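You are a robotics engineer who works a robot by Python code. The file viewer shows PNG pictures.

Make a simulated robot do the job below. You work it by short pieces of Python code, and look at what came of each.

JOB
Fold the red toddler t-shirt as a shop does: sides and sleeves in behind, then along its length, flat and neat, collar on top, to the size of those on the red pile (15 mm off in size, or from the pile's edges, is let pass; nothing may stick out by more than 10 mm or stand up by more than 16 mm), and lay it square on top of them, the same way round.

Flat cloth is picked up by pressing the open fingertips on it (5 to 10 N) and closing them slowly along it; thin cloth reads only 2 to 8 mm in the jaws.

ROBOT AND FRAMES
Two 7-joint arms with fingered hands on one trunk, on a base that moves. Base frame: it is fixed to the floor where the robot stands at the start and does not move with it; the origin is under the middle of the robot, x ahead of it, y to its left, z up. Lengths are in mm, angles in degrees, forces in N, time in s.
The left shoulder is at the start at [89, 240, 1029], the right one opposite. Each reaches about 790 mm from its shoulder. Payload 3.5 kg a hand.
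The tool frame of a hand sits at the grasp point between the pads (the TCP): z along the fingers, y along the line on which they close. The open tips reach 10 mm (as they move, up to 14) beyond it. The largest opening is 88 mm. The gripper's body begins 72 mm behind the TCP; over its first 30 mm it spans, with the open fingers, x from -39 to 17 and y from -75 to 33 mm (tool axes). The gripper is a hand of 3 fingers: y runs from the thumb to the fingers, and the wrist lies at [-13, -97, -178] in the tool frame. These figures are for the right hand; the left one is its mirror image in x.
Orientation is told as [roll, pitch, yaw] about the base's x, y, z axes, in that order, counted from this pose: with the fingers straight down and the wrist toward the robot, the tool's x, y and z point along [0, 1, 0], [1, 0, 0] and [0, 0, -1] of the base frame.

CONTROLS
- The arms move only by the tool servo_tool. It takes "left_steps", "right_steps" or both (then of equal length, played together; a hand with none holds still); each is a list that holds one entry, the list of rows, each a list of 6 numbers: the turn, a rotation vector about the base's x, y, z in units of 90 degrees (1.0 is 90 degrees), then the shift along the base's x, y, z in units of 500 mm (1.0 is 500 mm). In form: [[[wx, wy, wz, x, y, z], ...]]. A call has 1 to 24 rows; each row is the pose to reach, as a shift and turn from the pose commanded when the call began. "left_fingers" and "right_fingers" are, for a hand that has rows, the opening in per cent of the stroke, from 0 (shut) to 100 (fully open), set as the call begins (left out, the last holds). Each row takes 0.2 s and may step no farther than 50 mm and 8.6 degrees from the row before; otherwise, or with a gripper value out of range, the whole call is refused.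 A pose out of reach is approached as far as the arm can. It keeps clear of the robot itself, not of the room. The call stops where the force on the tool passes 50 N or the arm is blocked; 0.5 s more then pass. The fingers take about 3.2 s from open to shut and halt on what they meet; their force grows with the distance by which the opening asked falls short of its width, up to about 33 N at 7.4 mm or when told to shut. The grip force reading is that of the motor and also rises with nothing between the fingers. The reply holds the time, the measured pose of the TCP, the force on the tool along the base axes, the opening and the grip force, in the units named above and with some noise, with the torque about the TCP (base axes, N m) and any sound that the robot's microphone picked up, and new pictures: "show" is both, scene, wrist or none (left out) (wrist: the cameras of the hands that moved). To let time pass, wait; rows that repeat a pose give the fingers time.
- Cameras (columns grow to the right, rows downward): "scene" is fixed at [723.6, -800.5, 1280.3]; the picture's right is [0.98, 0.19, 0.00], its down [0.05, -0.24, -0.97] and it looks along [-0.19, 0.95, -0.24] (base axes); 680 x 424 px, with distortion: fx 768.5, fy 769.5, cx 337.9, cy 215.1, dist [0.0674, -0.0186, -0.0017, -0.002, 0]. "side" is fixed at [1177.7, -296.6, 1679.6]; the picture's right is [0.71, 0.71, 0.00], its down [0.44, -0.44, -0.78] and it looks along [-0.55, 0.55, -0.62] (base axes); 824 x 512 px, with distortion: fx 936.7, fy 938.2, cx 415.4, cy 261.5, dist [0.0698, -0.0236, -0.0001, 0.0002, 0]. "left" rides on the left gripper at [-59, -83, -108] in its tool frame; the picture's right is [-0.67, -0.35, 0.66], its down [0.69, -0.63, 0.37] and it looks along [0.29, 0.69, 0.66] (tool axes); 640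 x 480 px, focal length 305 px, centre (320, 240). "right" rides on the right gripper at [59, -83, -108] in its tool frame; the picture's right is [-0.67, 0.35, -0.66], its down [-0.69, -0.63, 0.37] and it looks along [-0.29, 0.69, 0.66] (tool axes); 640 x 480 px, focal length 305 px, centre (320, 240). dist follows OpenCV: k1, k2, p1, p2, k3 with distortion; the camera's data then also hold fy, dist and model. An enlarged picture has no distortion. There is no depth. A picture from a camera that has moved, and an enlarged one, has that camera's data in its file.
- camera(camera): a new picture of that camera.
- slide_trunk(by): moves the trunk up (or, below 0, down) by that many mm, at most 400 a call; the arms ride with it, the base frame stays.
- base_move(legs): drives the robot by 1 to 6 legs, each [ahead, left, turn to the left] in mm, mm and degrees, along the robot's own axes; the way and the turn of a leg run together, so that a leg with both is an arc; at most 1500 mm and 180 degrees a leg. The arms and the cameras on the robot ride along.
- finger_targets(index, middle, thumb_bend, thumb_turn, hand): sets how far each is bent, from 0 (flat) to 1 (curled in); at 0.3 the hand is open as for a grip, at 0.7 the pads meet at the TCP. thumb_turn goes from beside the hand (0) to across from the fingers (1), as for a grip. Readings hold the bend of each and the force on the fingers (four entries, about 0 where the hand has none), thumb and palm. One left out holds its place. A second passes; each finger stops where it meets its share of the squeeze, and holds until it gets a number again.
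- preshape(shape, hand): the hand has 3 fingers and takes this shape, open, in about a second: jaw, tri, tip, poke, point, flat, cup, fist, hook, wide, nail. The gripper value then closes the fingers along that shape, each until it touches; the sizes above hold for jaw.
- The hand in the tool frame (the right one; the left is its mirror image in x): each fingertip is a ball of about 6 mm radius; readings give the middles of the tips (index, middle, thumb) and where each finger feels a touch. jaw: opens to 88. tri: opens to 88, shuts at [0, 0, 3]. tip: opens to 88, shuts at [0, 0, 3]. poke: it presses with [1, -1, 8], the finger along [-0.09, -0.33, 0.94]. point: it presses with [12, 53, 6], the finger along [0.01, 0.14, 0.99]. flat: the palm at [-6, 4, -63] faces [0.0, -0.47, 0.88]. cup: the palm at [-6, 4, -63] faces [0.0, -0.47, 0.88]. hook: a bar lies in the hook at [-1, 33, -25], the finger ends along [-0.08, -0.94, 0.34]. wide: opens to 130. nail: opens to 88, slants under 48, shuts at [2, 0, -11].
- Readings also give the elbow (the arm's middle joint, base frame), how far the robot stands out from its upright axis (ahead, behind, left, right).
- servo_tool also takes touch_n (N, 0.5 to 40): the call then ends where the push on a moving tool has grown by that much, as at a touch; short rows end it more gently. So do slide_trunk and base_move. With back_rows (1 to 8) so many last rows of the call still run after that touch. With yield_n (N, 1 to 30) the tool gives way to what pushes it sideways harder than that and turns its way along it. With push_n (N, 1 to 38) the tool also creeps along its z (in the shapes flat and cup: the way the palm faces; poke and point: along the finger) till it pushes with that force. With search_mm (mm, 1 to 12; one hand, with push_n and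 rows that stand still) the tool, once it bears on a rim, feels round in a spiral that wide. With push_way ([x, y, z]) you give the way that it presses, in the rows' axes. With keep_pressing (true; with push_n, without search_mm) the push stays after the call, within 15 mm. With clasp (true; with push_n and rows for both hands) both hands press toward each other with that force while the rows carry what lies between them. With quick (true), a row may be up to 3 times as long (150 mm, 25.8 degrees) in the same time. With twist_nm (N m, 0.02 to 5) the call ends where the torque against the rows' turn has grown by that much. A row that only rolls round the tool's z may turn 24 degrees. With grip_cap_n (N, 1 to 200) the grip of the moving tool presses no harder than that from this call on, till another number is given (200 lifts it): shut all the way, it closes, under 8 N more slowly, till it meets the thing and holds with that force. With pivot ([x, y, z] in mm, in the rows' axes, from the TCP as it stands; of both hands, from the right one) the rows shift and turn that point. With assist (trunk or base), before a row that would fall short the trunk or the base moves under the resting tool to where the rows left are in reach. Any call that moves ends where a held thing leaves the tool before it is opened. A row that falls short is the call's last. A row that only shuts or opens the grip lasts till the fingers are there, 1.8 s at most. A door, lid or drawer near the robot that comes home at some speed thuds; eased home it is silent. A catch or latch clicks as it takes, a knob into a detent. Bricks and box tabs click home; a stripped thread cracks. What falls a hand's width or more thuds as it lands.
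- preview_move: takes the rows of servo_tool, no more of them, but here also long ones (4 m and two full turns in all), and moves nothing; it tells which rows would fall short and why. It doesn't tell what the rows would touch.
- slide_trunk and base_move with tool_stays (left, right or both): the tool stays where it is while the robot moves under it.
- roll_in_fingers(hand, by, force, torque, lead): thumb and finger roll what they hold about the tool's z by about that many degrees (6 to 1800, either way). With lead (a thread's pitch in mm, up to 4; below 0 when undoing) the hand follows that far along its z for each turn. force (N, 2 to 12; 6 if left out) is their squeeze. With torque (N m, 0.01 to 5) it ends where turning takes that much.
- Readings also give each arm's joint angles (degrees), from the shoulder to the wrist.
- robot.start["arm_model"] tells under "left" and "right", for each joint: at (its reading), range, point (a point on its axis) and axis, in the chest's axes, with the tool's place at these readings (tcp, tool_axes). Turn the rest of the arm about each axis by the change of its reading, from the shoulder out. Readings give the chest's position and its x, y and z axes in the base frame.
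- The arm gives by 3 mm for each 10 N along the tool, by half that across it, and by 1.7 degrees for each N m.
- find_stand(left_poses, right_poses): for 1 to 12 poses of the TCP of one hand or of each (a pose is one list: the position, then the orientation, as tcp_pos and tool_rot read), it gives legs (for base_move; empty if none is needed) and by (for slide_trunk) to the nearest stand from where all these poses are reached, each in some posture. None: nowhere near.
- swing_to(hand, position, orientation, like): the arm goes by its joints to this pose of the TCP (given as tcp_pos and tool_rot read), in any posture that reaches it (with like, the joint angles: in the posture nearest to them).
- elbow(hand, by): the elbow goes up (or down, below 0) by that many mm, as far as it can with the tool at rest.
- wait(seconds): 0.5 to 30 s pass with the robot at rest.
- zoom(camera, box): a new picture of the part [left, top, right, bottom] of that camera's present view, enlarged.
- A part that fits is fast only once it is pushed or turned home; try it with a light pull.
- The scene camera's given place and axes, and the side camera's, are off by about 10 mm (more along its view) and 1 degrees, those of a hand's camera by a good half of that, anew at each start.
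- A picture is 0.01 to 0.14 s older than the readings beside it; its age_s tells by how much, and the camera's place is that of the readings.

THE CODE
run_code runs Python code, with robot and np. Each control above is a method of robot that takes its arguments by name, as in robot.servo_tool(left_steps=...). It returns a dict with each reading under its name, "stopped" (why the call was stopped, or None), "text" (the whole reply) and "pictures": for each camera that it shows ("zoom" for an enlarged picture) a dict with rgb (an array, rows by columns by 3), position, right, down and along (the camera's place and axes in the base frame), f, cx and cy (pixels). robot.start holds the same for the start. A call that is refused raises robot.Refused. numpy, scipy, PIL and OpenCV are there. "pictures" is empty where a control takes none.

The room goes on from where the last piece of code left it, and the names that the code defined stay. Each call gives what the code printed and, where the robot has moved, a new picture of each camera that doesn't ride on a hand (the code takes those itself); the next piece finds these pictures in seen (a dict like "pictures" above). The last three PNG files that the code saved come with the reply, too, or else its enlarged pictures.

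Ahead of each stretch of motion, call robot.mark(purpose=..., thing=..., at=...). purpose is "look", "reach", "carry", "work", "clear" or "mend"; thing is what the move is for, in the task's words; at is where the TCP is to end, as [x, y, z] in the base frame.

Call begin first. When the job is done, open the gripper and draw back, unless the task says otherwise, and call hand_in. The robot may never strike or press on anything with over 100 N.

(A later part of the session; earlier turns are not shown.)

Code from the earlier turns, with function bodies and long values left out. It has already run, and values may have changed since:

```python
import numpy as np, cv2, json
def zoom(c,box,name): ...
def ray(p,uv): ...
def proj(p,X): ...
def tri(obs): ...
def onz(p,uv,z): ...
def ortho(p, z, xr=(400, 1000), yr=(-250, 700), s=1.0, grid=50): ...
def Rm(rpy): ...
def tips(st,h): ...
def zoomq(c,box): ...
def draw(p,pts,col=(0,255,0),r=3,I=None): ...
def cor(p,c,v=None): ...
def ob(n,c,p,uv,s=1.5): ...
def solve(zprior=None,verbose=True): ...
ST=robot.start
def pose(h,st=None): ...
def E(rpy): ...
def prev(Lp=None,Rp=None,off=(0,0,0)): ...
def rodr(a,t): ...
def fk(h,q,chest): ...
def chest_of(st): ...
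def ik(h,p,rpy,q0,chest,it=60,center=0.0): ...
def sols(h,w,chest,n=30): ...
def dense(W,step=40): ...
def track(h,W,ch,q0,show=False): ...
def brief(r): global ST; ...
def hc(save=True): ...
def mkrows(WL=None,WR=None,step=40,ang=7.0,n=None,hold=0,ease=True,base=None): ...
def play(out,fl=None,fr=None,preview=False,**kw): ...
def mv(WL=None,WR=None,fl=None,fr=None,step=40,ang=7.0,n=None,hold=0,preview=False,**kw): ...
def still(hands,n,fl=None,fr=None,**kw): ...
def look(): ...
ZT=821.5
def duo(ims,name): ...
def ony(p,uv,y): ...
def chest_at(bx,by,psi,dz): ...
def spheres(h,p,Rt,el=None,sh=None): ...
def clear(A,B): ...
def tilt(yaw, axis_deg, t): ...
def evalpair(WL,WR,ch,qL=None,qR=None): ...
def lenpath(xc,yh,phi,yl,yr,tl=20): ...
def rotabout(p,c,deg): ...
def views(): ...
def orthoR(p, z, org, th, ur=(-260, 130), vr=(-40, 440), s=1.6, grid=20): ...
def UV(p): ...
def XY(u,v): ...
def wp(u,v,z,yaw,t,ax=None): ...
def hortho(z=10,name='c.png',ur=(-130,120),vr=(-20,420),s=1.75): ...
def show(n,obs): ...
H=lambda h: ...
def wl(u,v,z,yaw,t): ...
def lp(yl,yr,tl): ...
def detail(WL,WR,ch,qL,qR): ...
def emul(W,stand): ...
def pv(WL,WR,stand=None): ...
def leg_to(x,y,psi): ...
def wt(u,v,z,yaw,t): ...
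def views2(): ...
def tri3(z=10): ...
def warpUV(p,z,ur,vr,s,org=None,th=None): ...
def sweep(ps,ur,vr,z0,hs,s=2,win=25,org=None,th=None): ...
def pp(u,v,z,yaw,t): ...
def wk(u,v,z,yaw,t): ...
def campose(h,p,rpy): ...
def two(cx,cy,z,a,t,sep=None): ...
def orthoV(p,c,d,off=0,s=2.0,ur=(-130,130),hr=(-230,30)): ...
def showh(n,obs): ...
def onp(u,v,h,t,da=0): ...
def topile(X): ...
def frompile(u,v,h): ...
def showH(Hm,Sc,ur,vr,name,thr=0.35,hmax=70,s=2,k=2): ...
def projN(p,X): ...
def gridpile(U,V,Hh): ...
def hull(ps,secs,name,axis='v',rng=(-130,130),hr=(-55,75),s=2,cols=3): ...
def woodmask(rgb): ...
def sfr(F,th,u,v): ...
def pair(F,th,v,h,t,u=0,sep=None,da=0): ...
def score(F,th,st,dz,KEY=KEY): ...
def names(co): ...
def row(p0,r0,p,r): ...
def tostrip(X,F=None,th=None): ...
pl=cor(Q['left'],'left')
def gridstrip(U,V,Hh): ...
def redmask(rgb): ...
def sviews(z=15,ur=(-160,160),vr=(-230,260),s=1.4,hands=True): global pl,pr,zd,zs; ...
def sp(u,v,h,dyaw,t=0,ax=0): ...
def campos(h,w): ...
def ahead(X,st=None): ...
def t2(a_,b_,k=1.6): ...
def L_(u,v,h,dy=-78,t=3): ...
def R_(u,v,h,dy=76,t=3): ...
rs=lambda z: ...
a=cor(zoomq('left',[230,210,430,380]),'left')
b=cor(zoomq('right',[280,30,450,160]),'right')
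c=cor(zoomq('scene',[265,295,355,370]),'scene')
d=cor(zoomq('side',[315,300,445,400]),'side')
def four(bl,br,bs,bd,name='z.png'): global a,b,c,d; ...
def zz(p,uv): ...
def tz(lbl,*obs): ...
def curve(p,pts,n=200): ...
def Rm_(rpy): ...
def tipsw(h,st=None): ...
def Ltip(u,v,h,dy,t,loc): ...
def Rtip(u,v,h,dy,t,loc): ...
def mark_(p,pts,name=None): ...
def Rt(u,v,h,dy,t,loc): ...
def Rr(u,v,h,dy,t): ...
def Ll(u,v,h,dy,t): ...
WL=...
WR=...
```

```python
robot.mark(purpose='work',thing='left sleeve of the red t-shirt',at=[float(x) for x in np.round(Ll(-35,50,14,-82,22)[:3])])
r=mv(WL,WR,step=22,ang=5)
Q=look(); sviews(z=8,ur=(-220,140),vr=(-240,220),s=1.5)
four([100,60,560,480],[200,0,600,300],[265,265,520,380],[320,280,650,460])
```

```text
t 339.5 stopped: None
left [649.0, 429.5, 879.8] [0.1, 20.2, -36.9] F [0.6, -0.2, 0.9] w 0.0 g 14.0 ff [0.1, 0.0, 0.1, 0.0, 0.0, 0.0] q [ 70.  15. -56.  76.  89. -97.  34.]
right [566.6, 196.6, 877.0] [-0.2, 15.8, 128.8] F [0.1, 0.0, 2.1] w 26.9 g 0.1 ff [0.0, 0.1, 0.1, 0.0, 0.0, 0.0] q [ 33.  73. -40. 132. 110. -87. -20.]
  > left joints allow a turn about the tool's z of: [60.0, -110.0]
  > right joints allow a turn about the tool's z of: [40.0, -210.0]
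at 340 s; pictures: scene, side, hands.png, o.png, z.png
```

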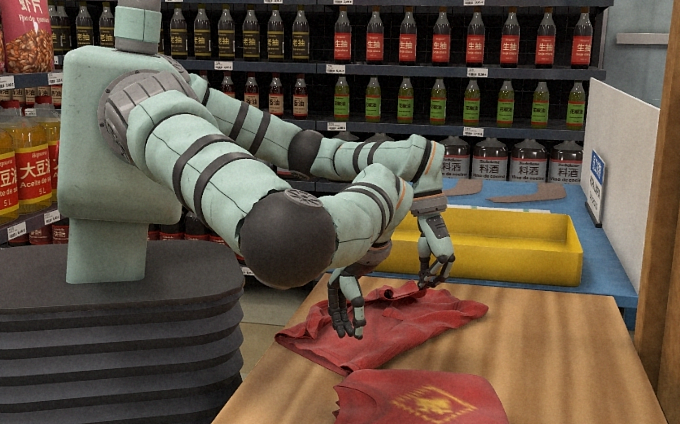

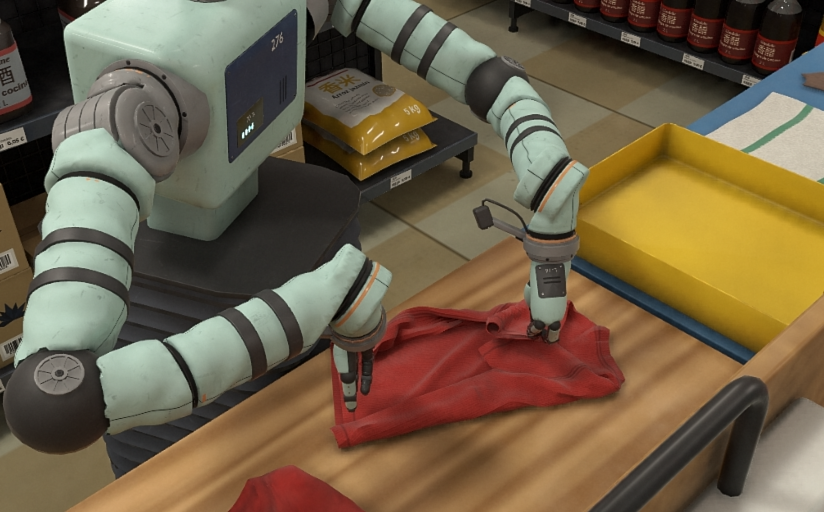

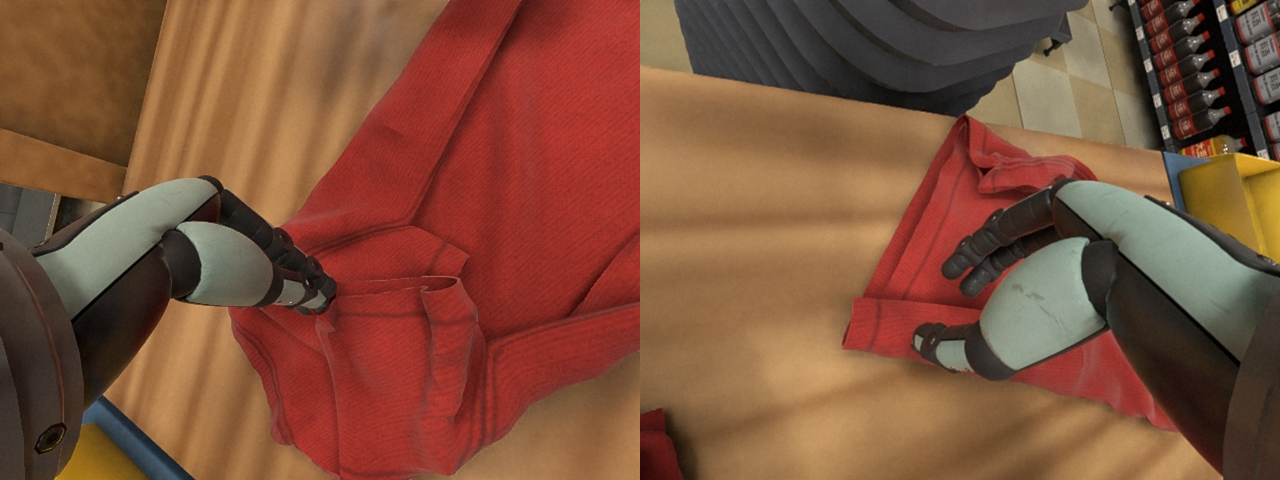

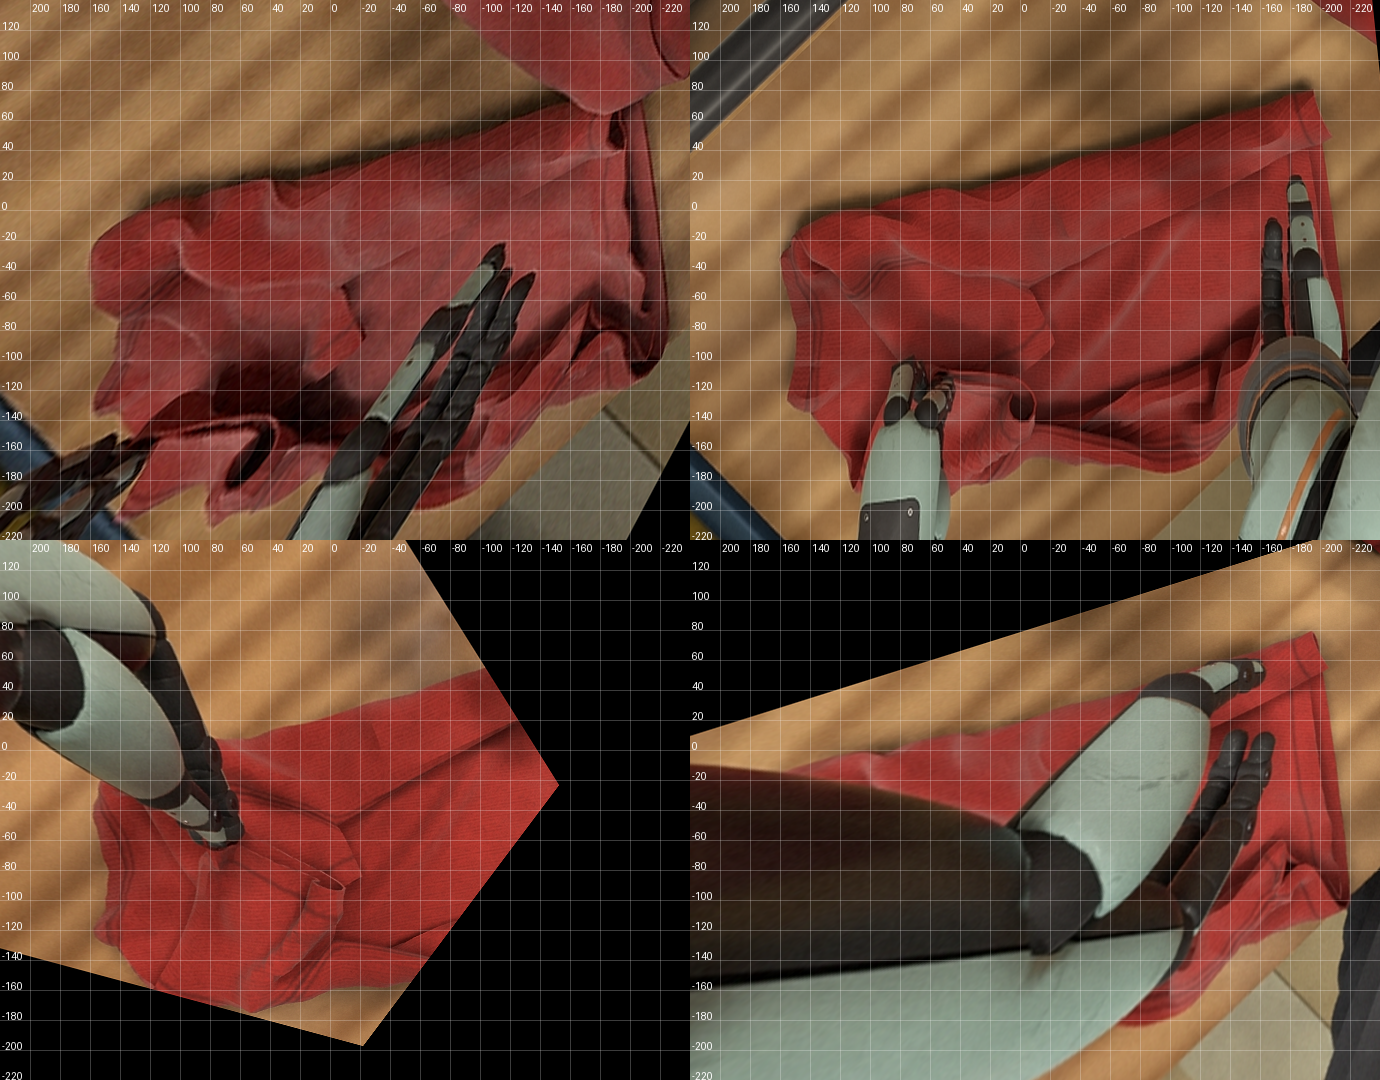

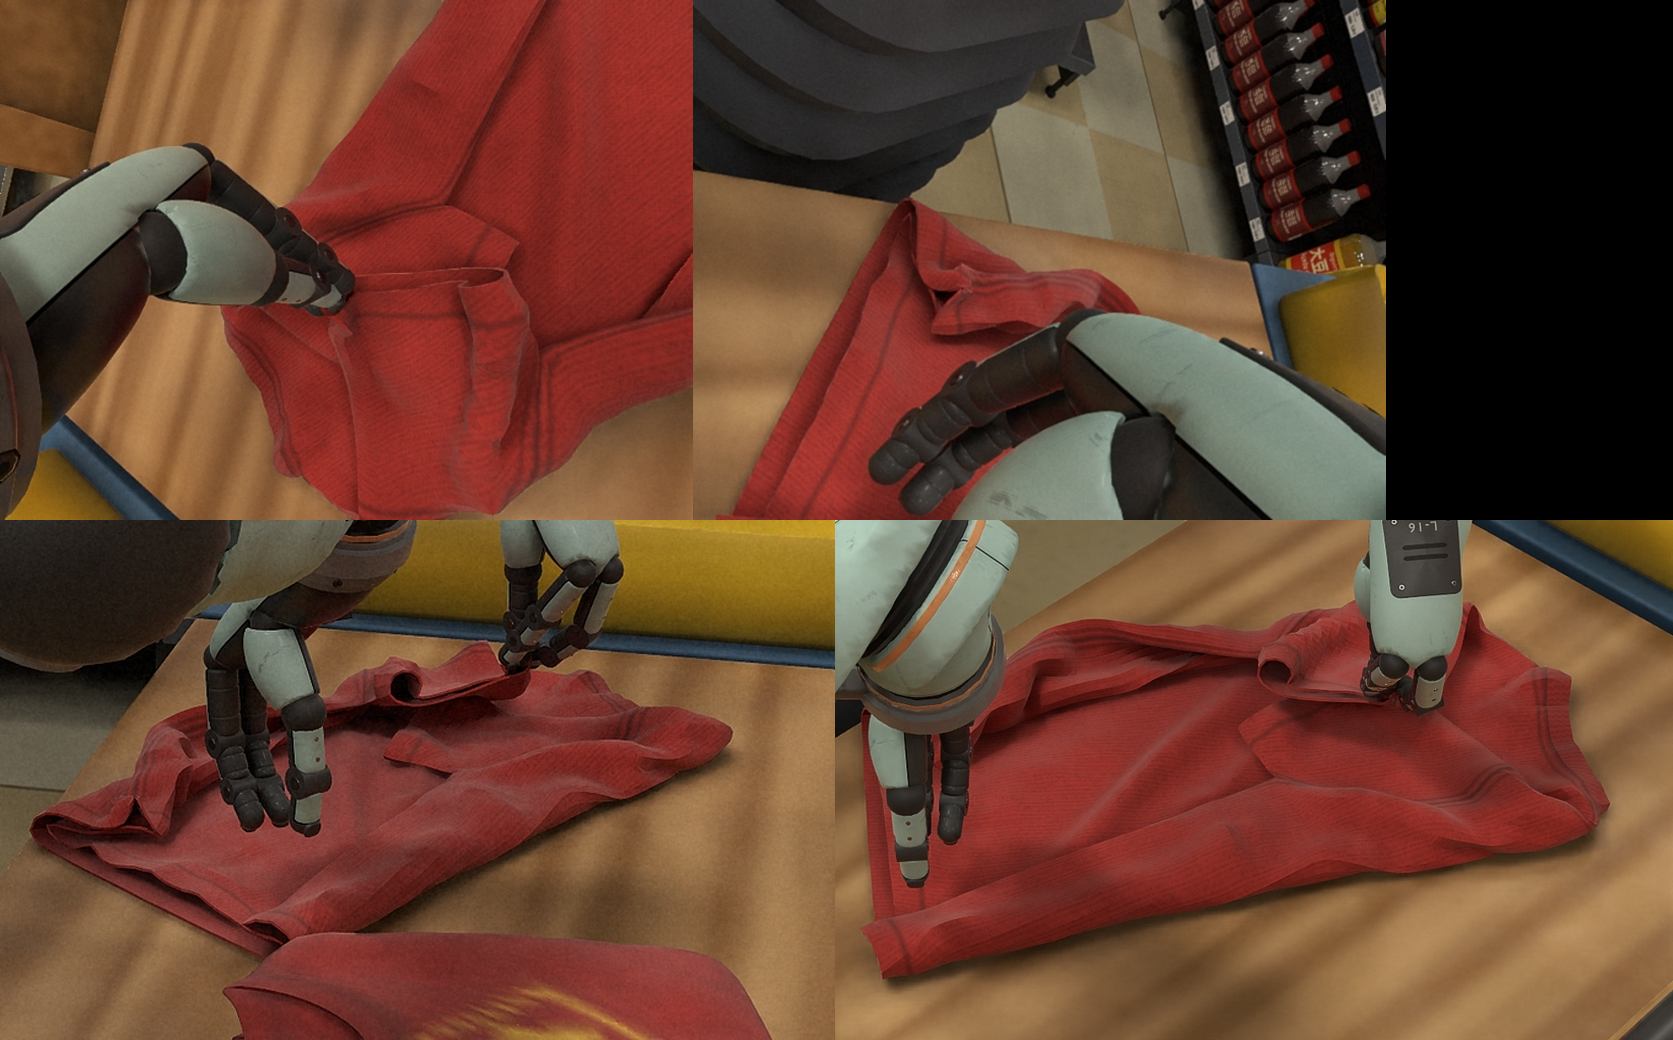

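```python
WL=[Ll(-46,49,38,-82,22),Ll(-30,51,24,-82,23)]
r=mv(WL,None,step=10,ang=4)
Q=look(); sviews(z=8,ur=(-220,140),vr=(-240,220),s=1.5)
four([160,100,640,480],[200,0,600,300],[265,265,520,380],[320,280,650,460])
```

```text
t 341.0 stopped: None
left [676.7, 407.2, 855.2] [0.1, 22.9, -36.8] F [0.9, -1.3, 1.9] w 0.0 g 14.3 ff [0.0, 0.0, 0.0, 0.0, 0.0, 0.0] q [ 74.   5. -57.  58.  86. -93.  27.]
right [566.7, 196.4, 877.0] [-0.2, 15.7, 128.9] F [-0.1, 0.1, 2.1] w 26.9 g 0.1 ff [0.0, 0.0, 0.1, 0.1, 0.0, 0.1] q [ 33.  73. -40. 132. 110. -87. -20.]
  > left joints allow a turn about the tool's z of: [30.0, -80.0]
at 341 s; pictures: scene, side, hands.png, o.png, z.png
```

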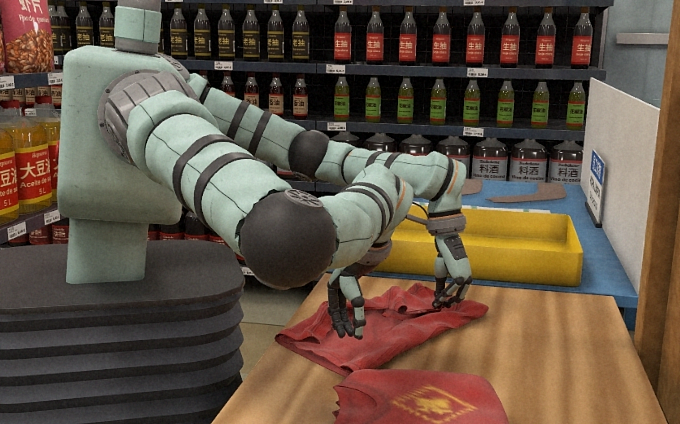

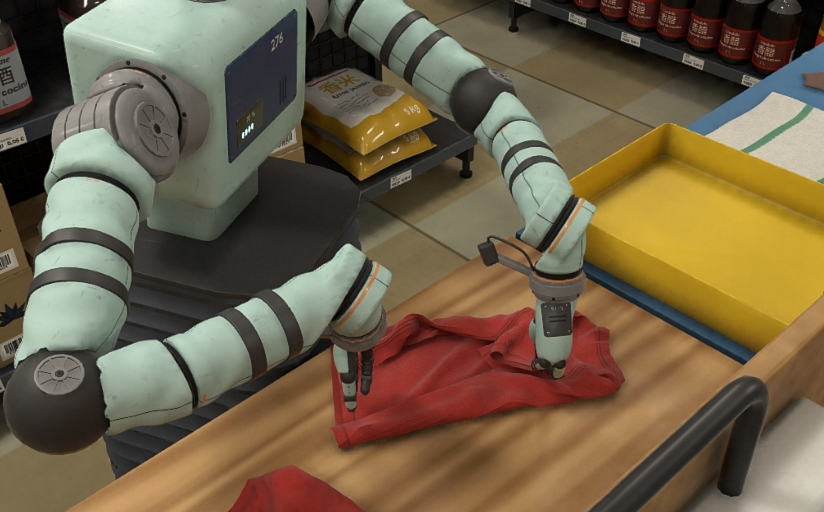

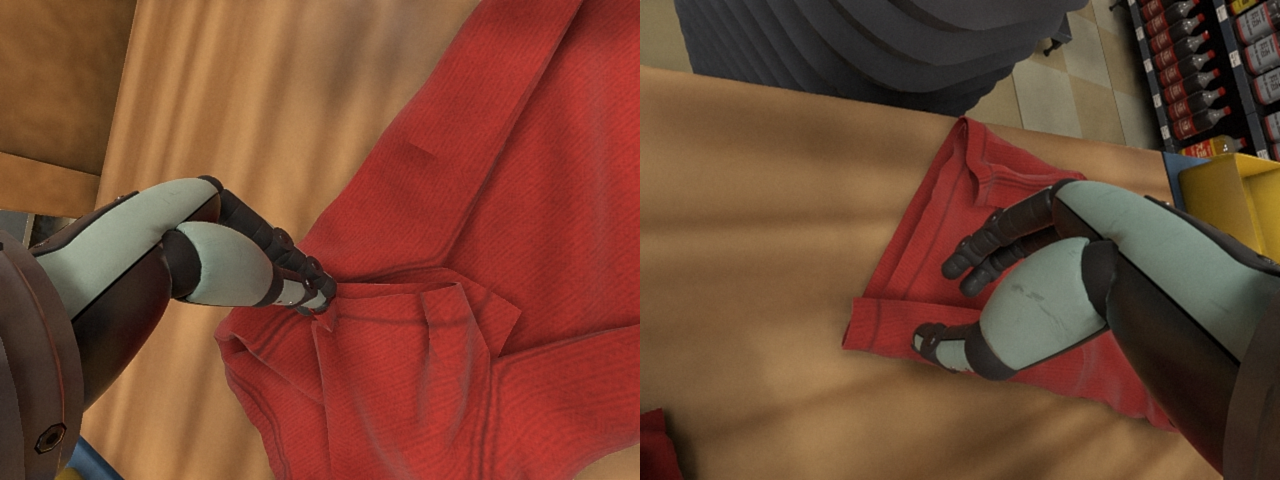

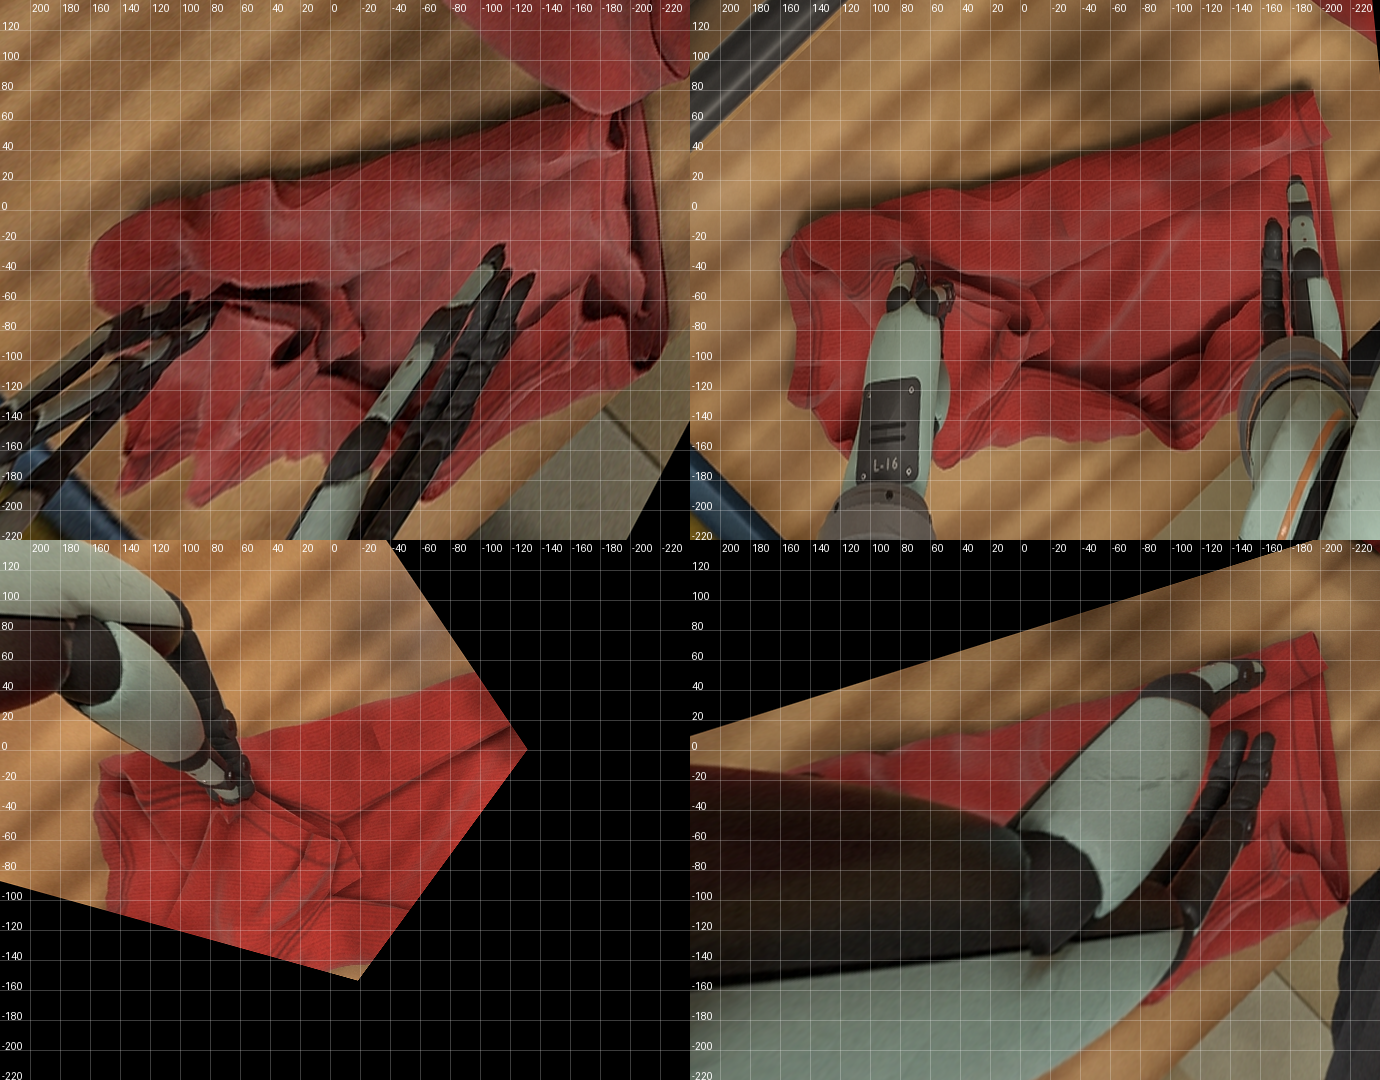

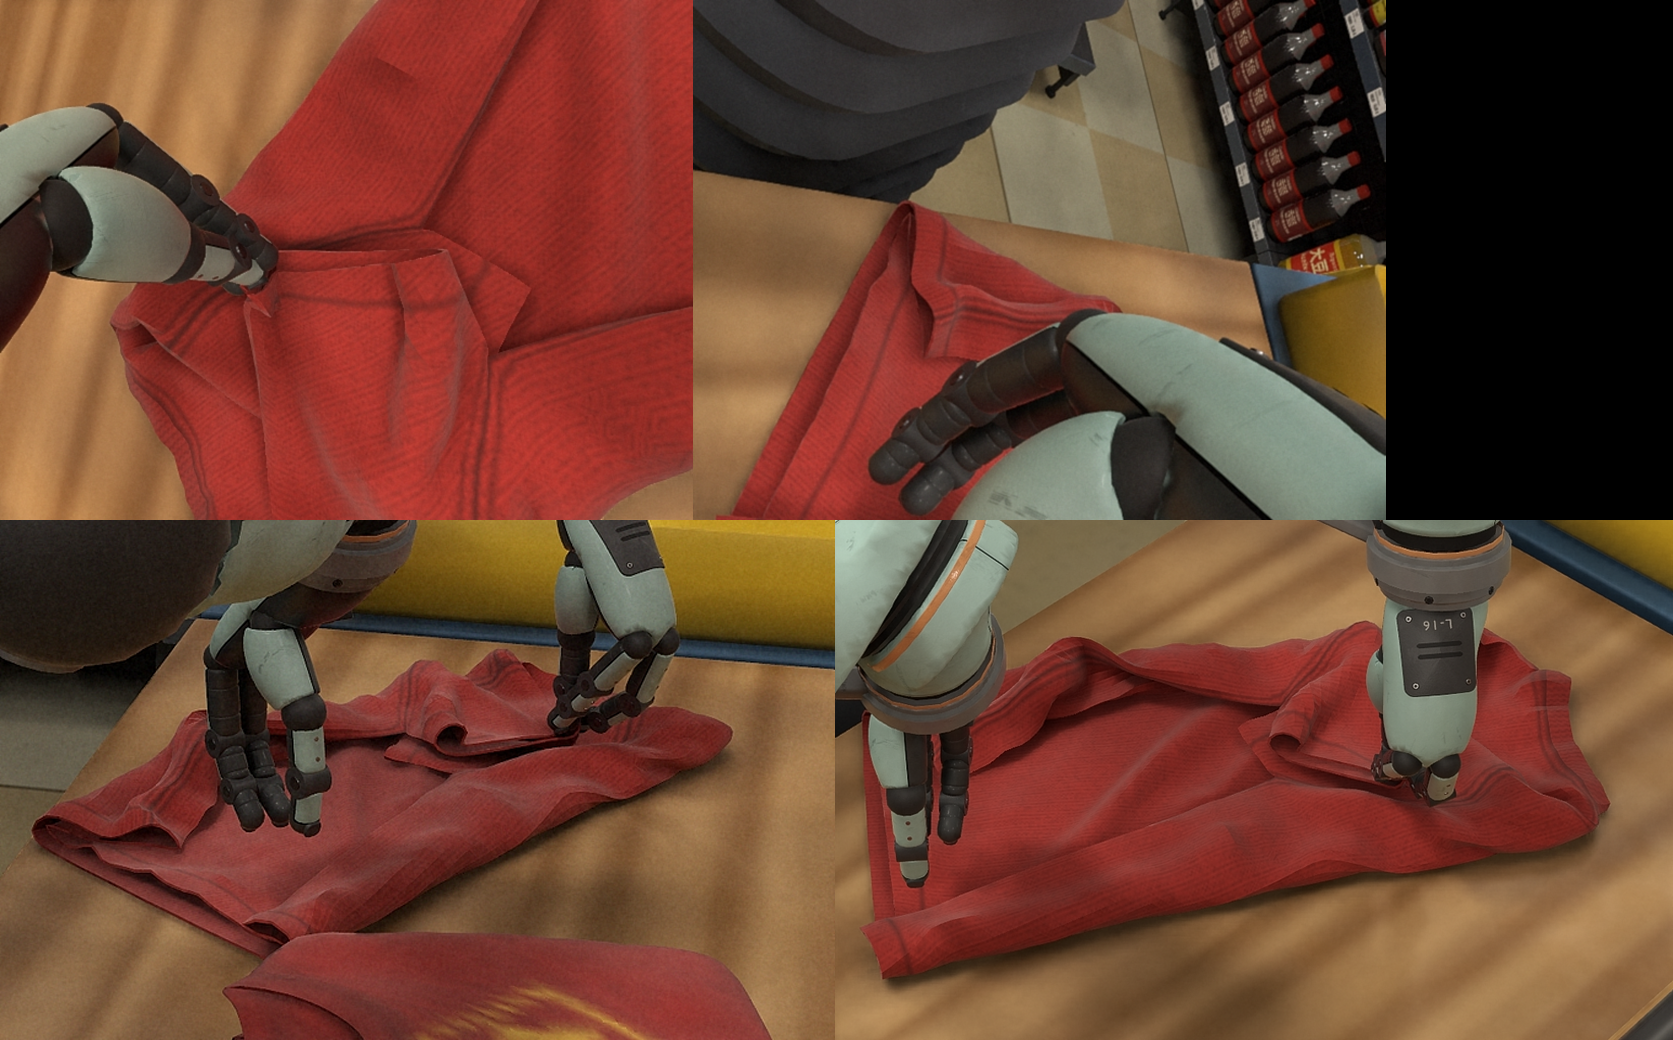

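```python
tz('hump1',(c,(428,660-520)),(d,(1365-835,622-520)))
tz('hump2',(c,(497,650-520)),(d,(1490-835,628-520)))
tz('hump mid',(c,(200,712-520)),(d,(1078-835,638-520)))
tz('armpit L',(a,(497,352)),(d,(1274-835,707-520)))
tz('L neck',(d,(1570-835,675-520)),(a,(214,517)))
tz('hem L fold',(b,(908-693,201)),(c,(33,825-520)))
tz('hem L seam',(b,(930-693,355)),(c,(180,843-520)))
def rel(X):
    s=tostrip(X) if len(X)==3 and X[2]>500 else np.array(X,float)
    d=s[:2]-NC; return np.round([d@[np.cos(AX),np.sin(AX)], d@[-np.sin(AX),np.cos(AX)]],0)
NC=np.array([-80,157.]); AX=np.radians(7.6)
for uv in [(640,450),(620,458),(600,466),(585,479)]:
    print([ (tostrip(onz(pl,uv,ZT+z))[:2],rel(onz(pl,uv,ZT+z))) for z in (5,15)])
```

```text
hump1 [-140.8   47.    32.3] [1.5, 1.5]
hump2 [-158.6  114.8   17.8] [3.0, 3.0]
hump mid [-128.7 -105.5   34.3] [0.2, 0.2]
armpit L [-95.   -2.7  15.7] [1.1, 1.1]
L neck [-114.5  147.9    9.8] [9.0, 9.0]
hem L fold [-102.2 -216.5    8.2] [0.4, 0.4]
hem L seam [ -49.2 -169.3    7.1] [0.4, 0.4]
[(array([-146.4,  -24.9]), array([ -90., -172.])), (array([-141.3,  -24.5]), array([ -85., -172.]))]
[(array([-147. ,  -17.3]), array([ -89., -164.])), (array([-141.9,  -17.4]), array([ -84., -165.]))]
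[(array([-147.7,   -9.4]), array([ -89., -156.])), (array([-142.5,  -10. ]), array([ -84., -157.]))]
[(array([-150.4,   -1.7]), array([ -91., -148.])), (array([-145. ,   -2.7]), array([ -86., -150.]))]
at 341 s; pictures: none, as the robot has not moved
```

```python
WL=[Ll(-20,51,19,-82,23),Ll(-14,51,13,-82,22)]
r=mv(WL,None,step=6,ang=4)
robot.mark(purpose='clear',thing='left sleeve of the red t-shirt',at=[float(x) for x in np.round(Ll(-2,51,18,-82,6)[:3])])
WL=[Ll(-11,51,14,-82,17),Ll(-6,51,16,-82,11),Ll(-2,51,18,-82,6)]
r=mv(WL,None,fl=28,step=4,ang=4)
print(tipsw('left'))
Q=look()
four([240,140,640,480],[200,0,600,300],[350,265,500,345],[450,280,640,420])
```

```text
t 342.3 stopped: None
left [688.5, 396.5, 844.8] [-0.2, 22.1, -36.9] F [1.3, 0.1, 0.8] w 0.0 g 14.3 ff [0.1, 0.1, 0.0, 0.0, 0.1, 0.0] q [ 75.   1. -56.  51.  85. -89.  22.]
right [566.6, 196.6, 877.1] [-0.2, 15.8, 128.9] F [0.1, 0.2, 2.0] w 26.9 g 0.0 ff [0.1, 0.1, 0.1, 0.1, 0.0, 0.0] q [ 33.  73. -40. 132. 110. -87. -20.]
  > left joints allow a turn about the tool's z of: [20.0, -70.0]
t 343.7 stopped: None
left [696.3, 386.8, 849.7] [-0.1, 6.0, -37.3] F [0.1, -1.3, 0.5] w 25.0 g 0.1 ff [0.0, 0.0, 0.1, 0.0, 0.0, 0.0] q [ 67.   9. -55.  68.  75. -75.  21.]
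right [566.7, 196.4, 877.0] [-0.2, 15.7, 128.9] F [0.2, 0.3, 2.3] w 26.9 g 0.0 ff [0.0, 0.0, 0.0, 0.0, 0.0, 0.0] q [ 33.  73. -40. 132. 110. -87. -20.]
  > left joints allow a turn about the tool's z of: [40.0, -90.0]
[[ 16.7  46.9  22.9]
 [ 15.1  61.   24.2]
 [-22.1  47.7  27. ]]
at 344 s; pictures: scene, side, tips.png, hands.png, z.png
```

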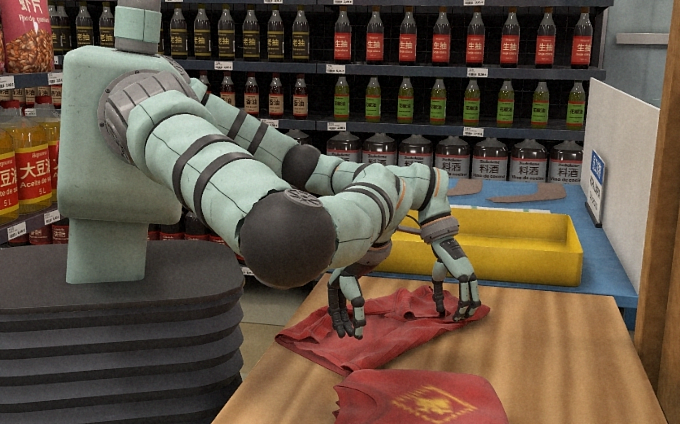

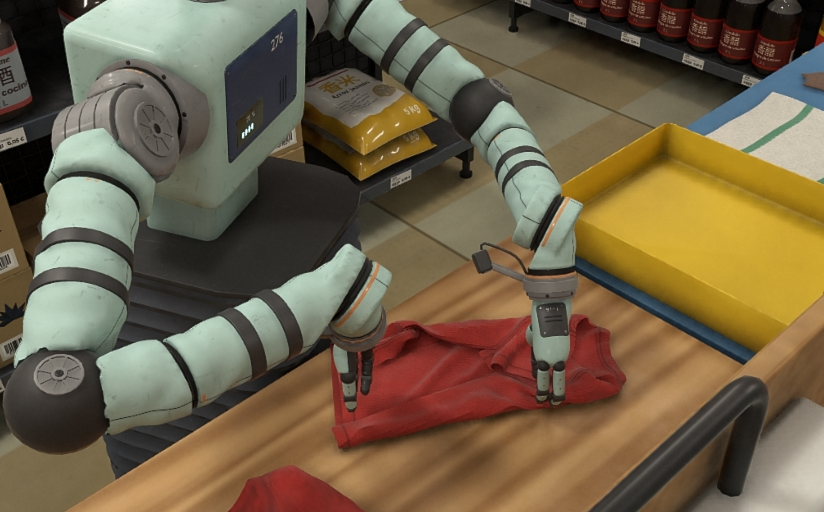

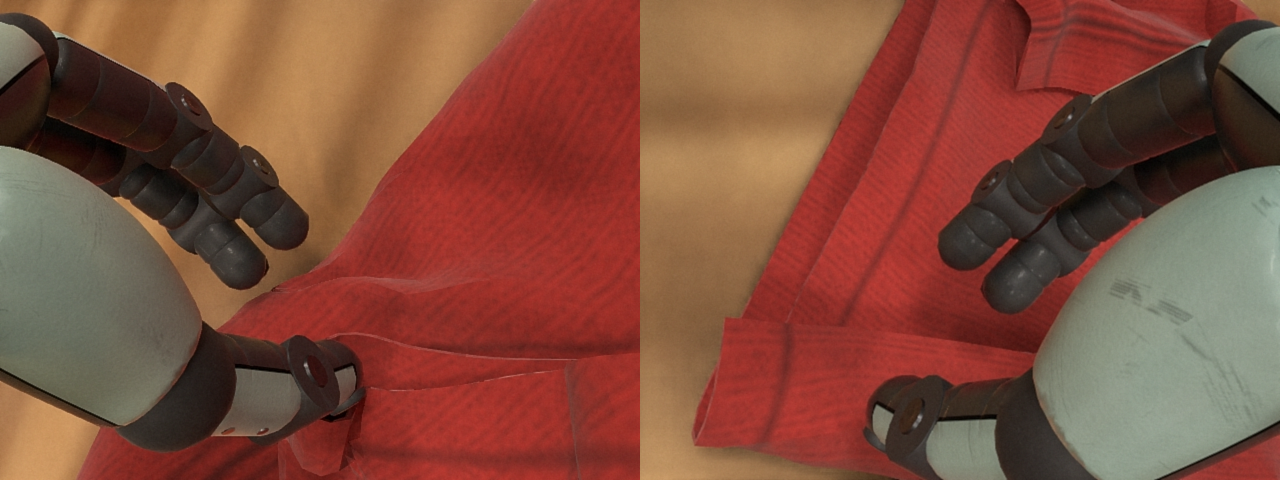

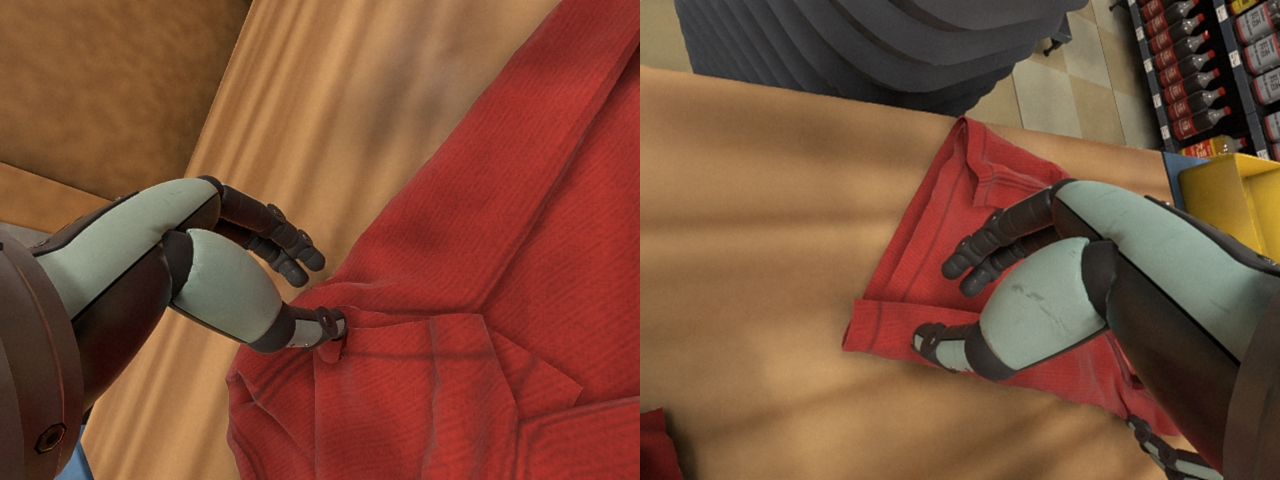

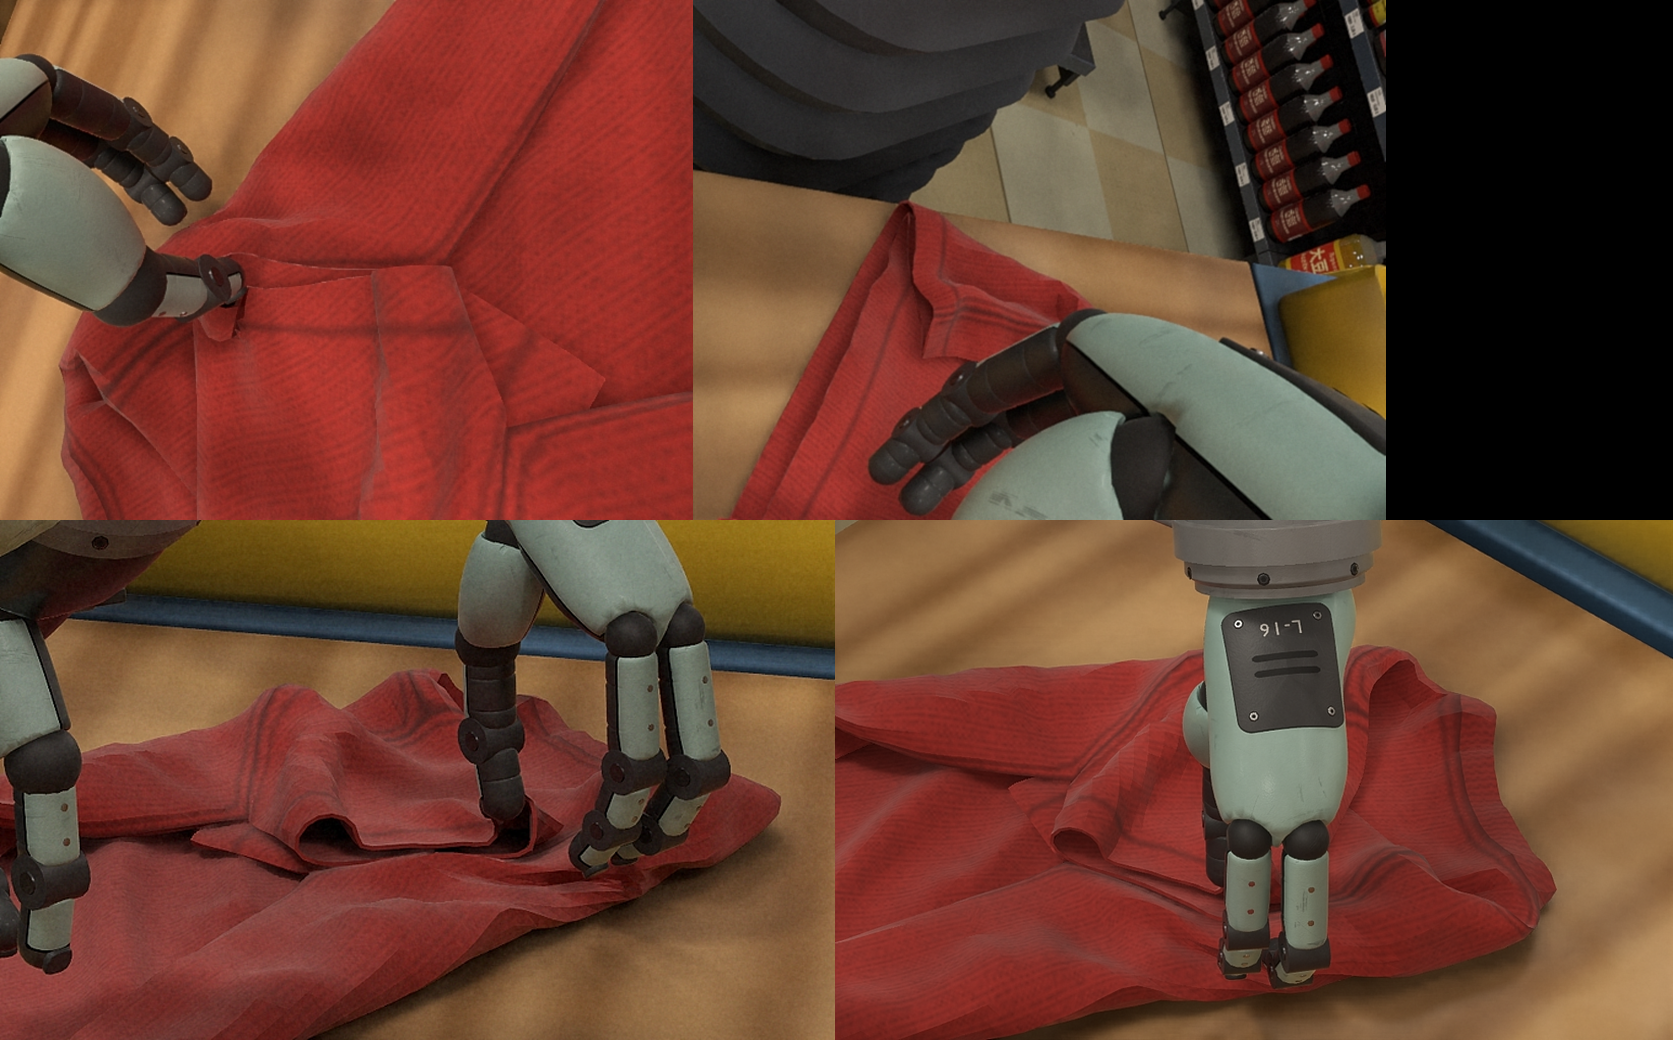

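```python
WL=[Ll(4,51,30,-82,6),Ll(-5,40,55,-82,7),Ll(-55,-40,72,-81,9),Ll(-85,-115,62,-80,12),Ll(-88,-140,46,-80,14)]
WRh=[list(np.r_[pose('right')[0],pose('right')[1]])]*len(WL)
pv(WL,None); detail(WL,WRh,chest_of(ST),ST['left_joint angles'],ST['right_joint angles'])
```

```text
['every row is in reach']
[701. 383. 862.] [ 68.   8. -54.  66.  76. -75.  21.] 0 31 [334. 195. -97.] | [ 32.  71. -40. 131. 110. -89. -20.] 0 13 | 120
[687. 382. 886.] [ 69.  10. -54.  73.  78. -81.  27.] 0 33 [338. 206. -89.] | [ 32.  71. -38. 131. 110. -90. -19.] 0 13 | 119
[595. 361. 904.] [ 65.  17. -58.  99.  79. -94.  51.] 0 40 [ 335.  246. -102.] | [ 31.  70. -37. 131. 111. -91. -19.] 0 13 | 93
[521. 329. 894.] [  64.   17.  -65.  112.   79. -103.   69.] 0 32 [ 330.  244. -112.] | [ 30.  69. -36. 131. 111. -92. -18.] 0 13 | 40
[501. 313. 878.] [  63.   14.  -69.  112.   78. -105.   73.] 0 32 [ 326.  232. -120.] | [ 29.  69. -35. 131. 111. -94. -18.] 0 13 | 21
at 344 s; pictures: scene, side
```

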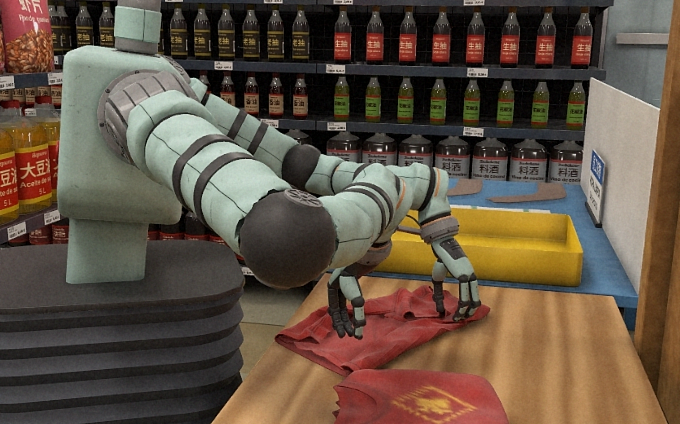

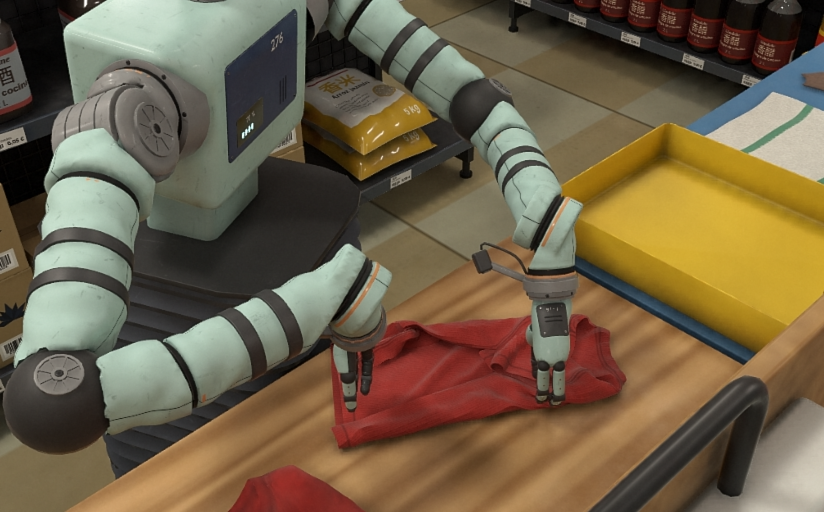

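```python
WL=[Ll(4,51,30,-82,6),Ll(-5,40,55,-82,6),Ll(-55,-40,72,-81,7),Ll(-80,-115,62,-80,8),Ll(-84,-140,46,-80,8)]
WR=[Rr(46,-176,45,84,15),Rr(54,-176,45,83,13),Rr(64,-177,43,82,11),Rr(72,-178,40,81,9),Rr(76,-178,36,80,8)]
robot.mark(purpose='reach',thing='hem corners of the red t-shirt',at=[float(x) for x in np.round(WL[-1][:3])])
r=mv(WL,WR,fl=24,fr=24,step=30,ang=5)
Q=look(); sviews(z=8,ur=(-220,140),vr=(-260,200),s=1.5)
four([120,0,640,480],[120,40,520,420],[265,265,520,380],[320,280,650,460])
```

```text
t 346.2 stopped: None
left [503.3, 310.4, 877.2] [0.4, 7.7, -34.9] F [0.8, 0.1, 1.1] w 22.7 g 0.1 ff [0.0, 0.1, 0.0, 0.0, 0.0, 0.1] q [  60.   15.  -68.  116.   69. -102.   72.]
right [590.2, 170.1, 867.2] [-0.1, 8.2, 125.3] F [1.4, 0.8, -0.2] w 21.8 g 0.1 ff [0.0, 0.1, 0.1, 0.0, 0.0, 0.0] q [ 23.  77. -33. 124. 118. -79. -37.]
  > left joints allow a turn about the tool's z of: [140.0, -60.0]
  > right joints allow a turn about the tool's z of: [60.0, -210.0]
at 346 s; pictures: scene, side, hands.png, o.png, z.png
```

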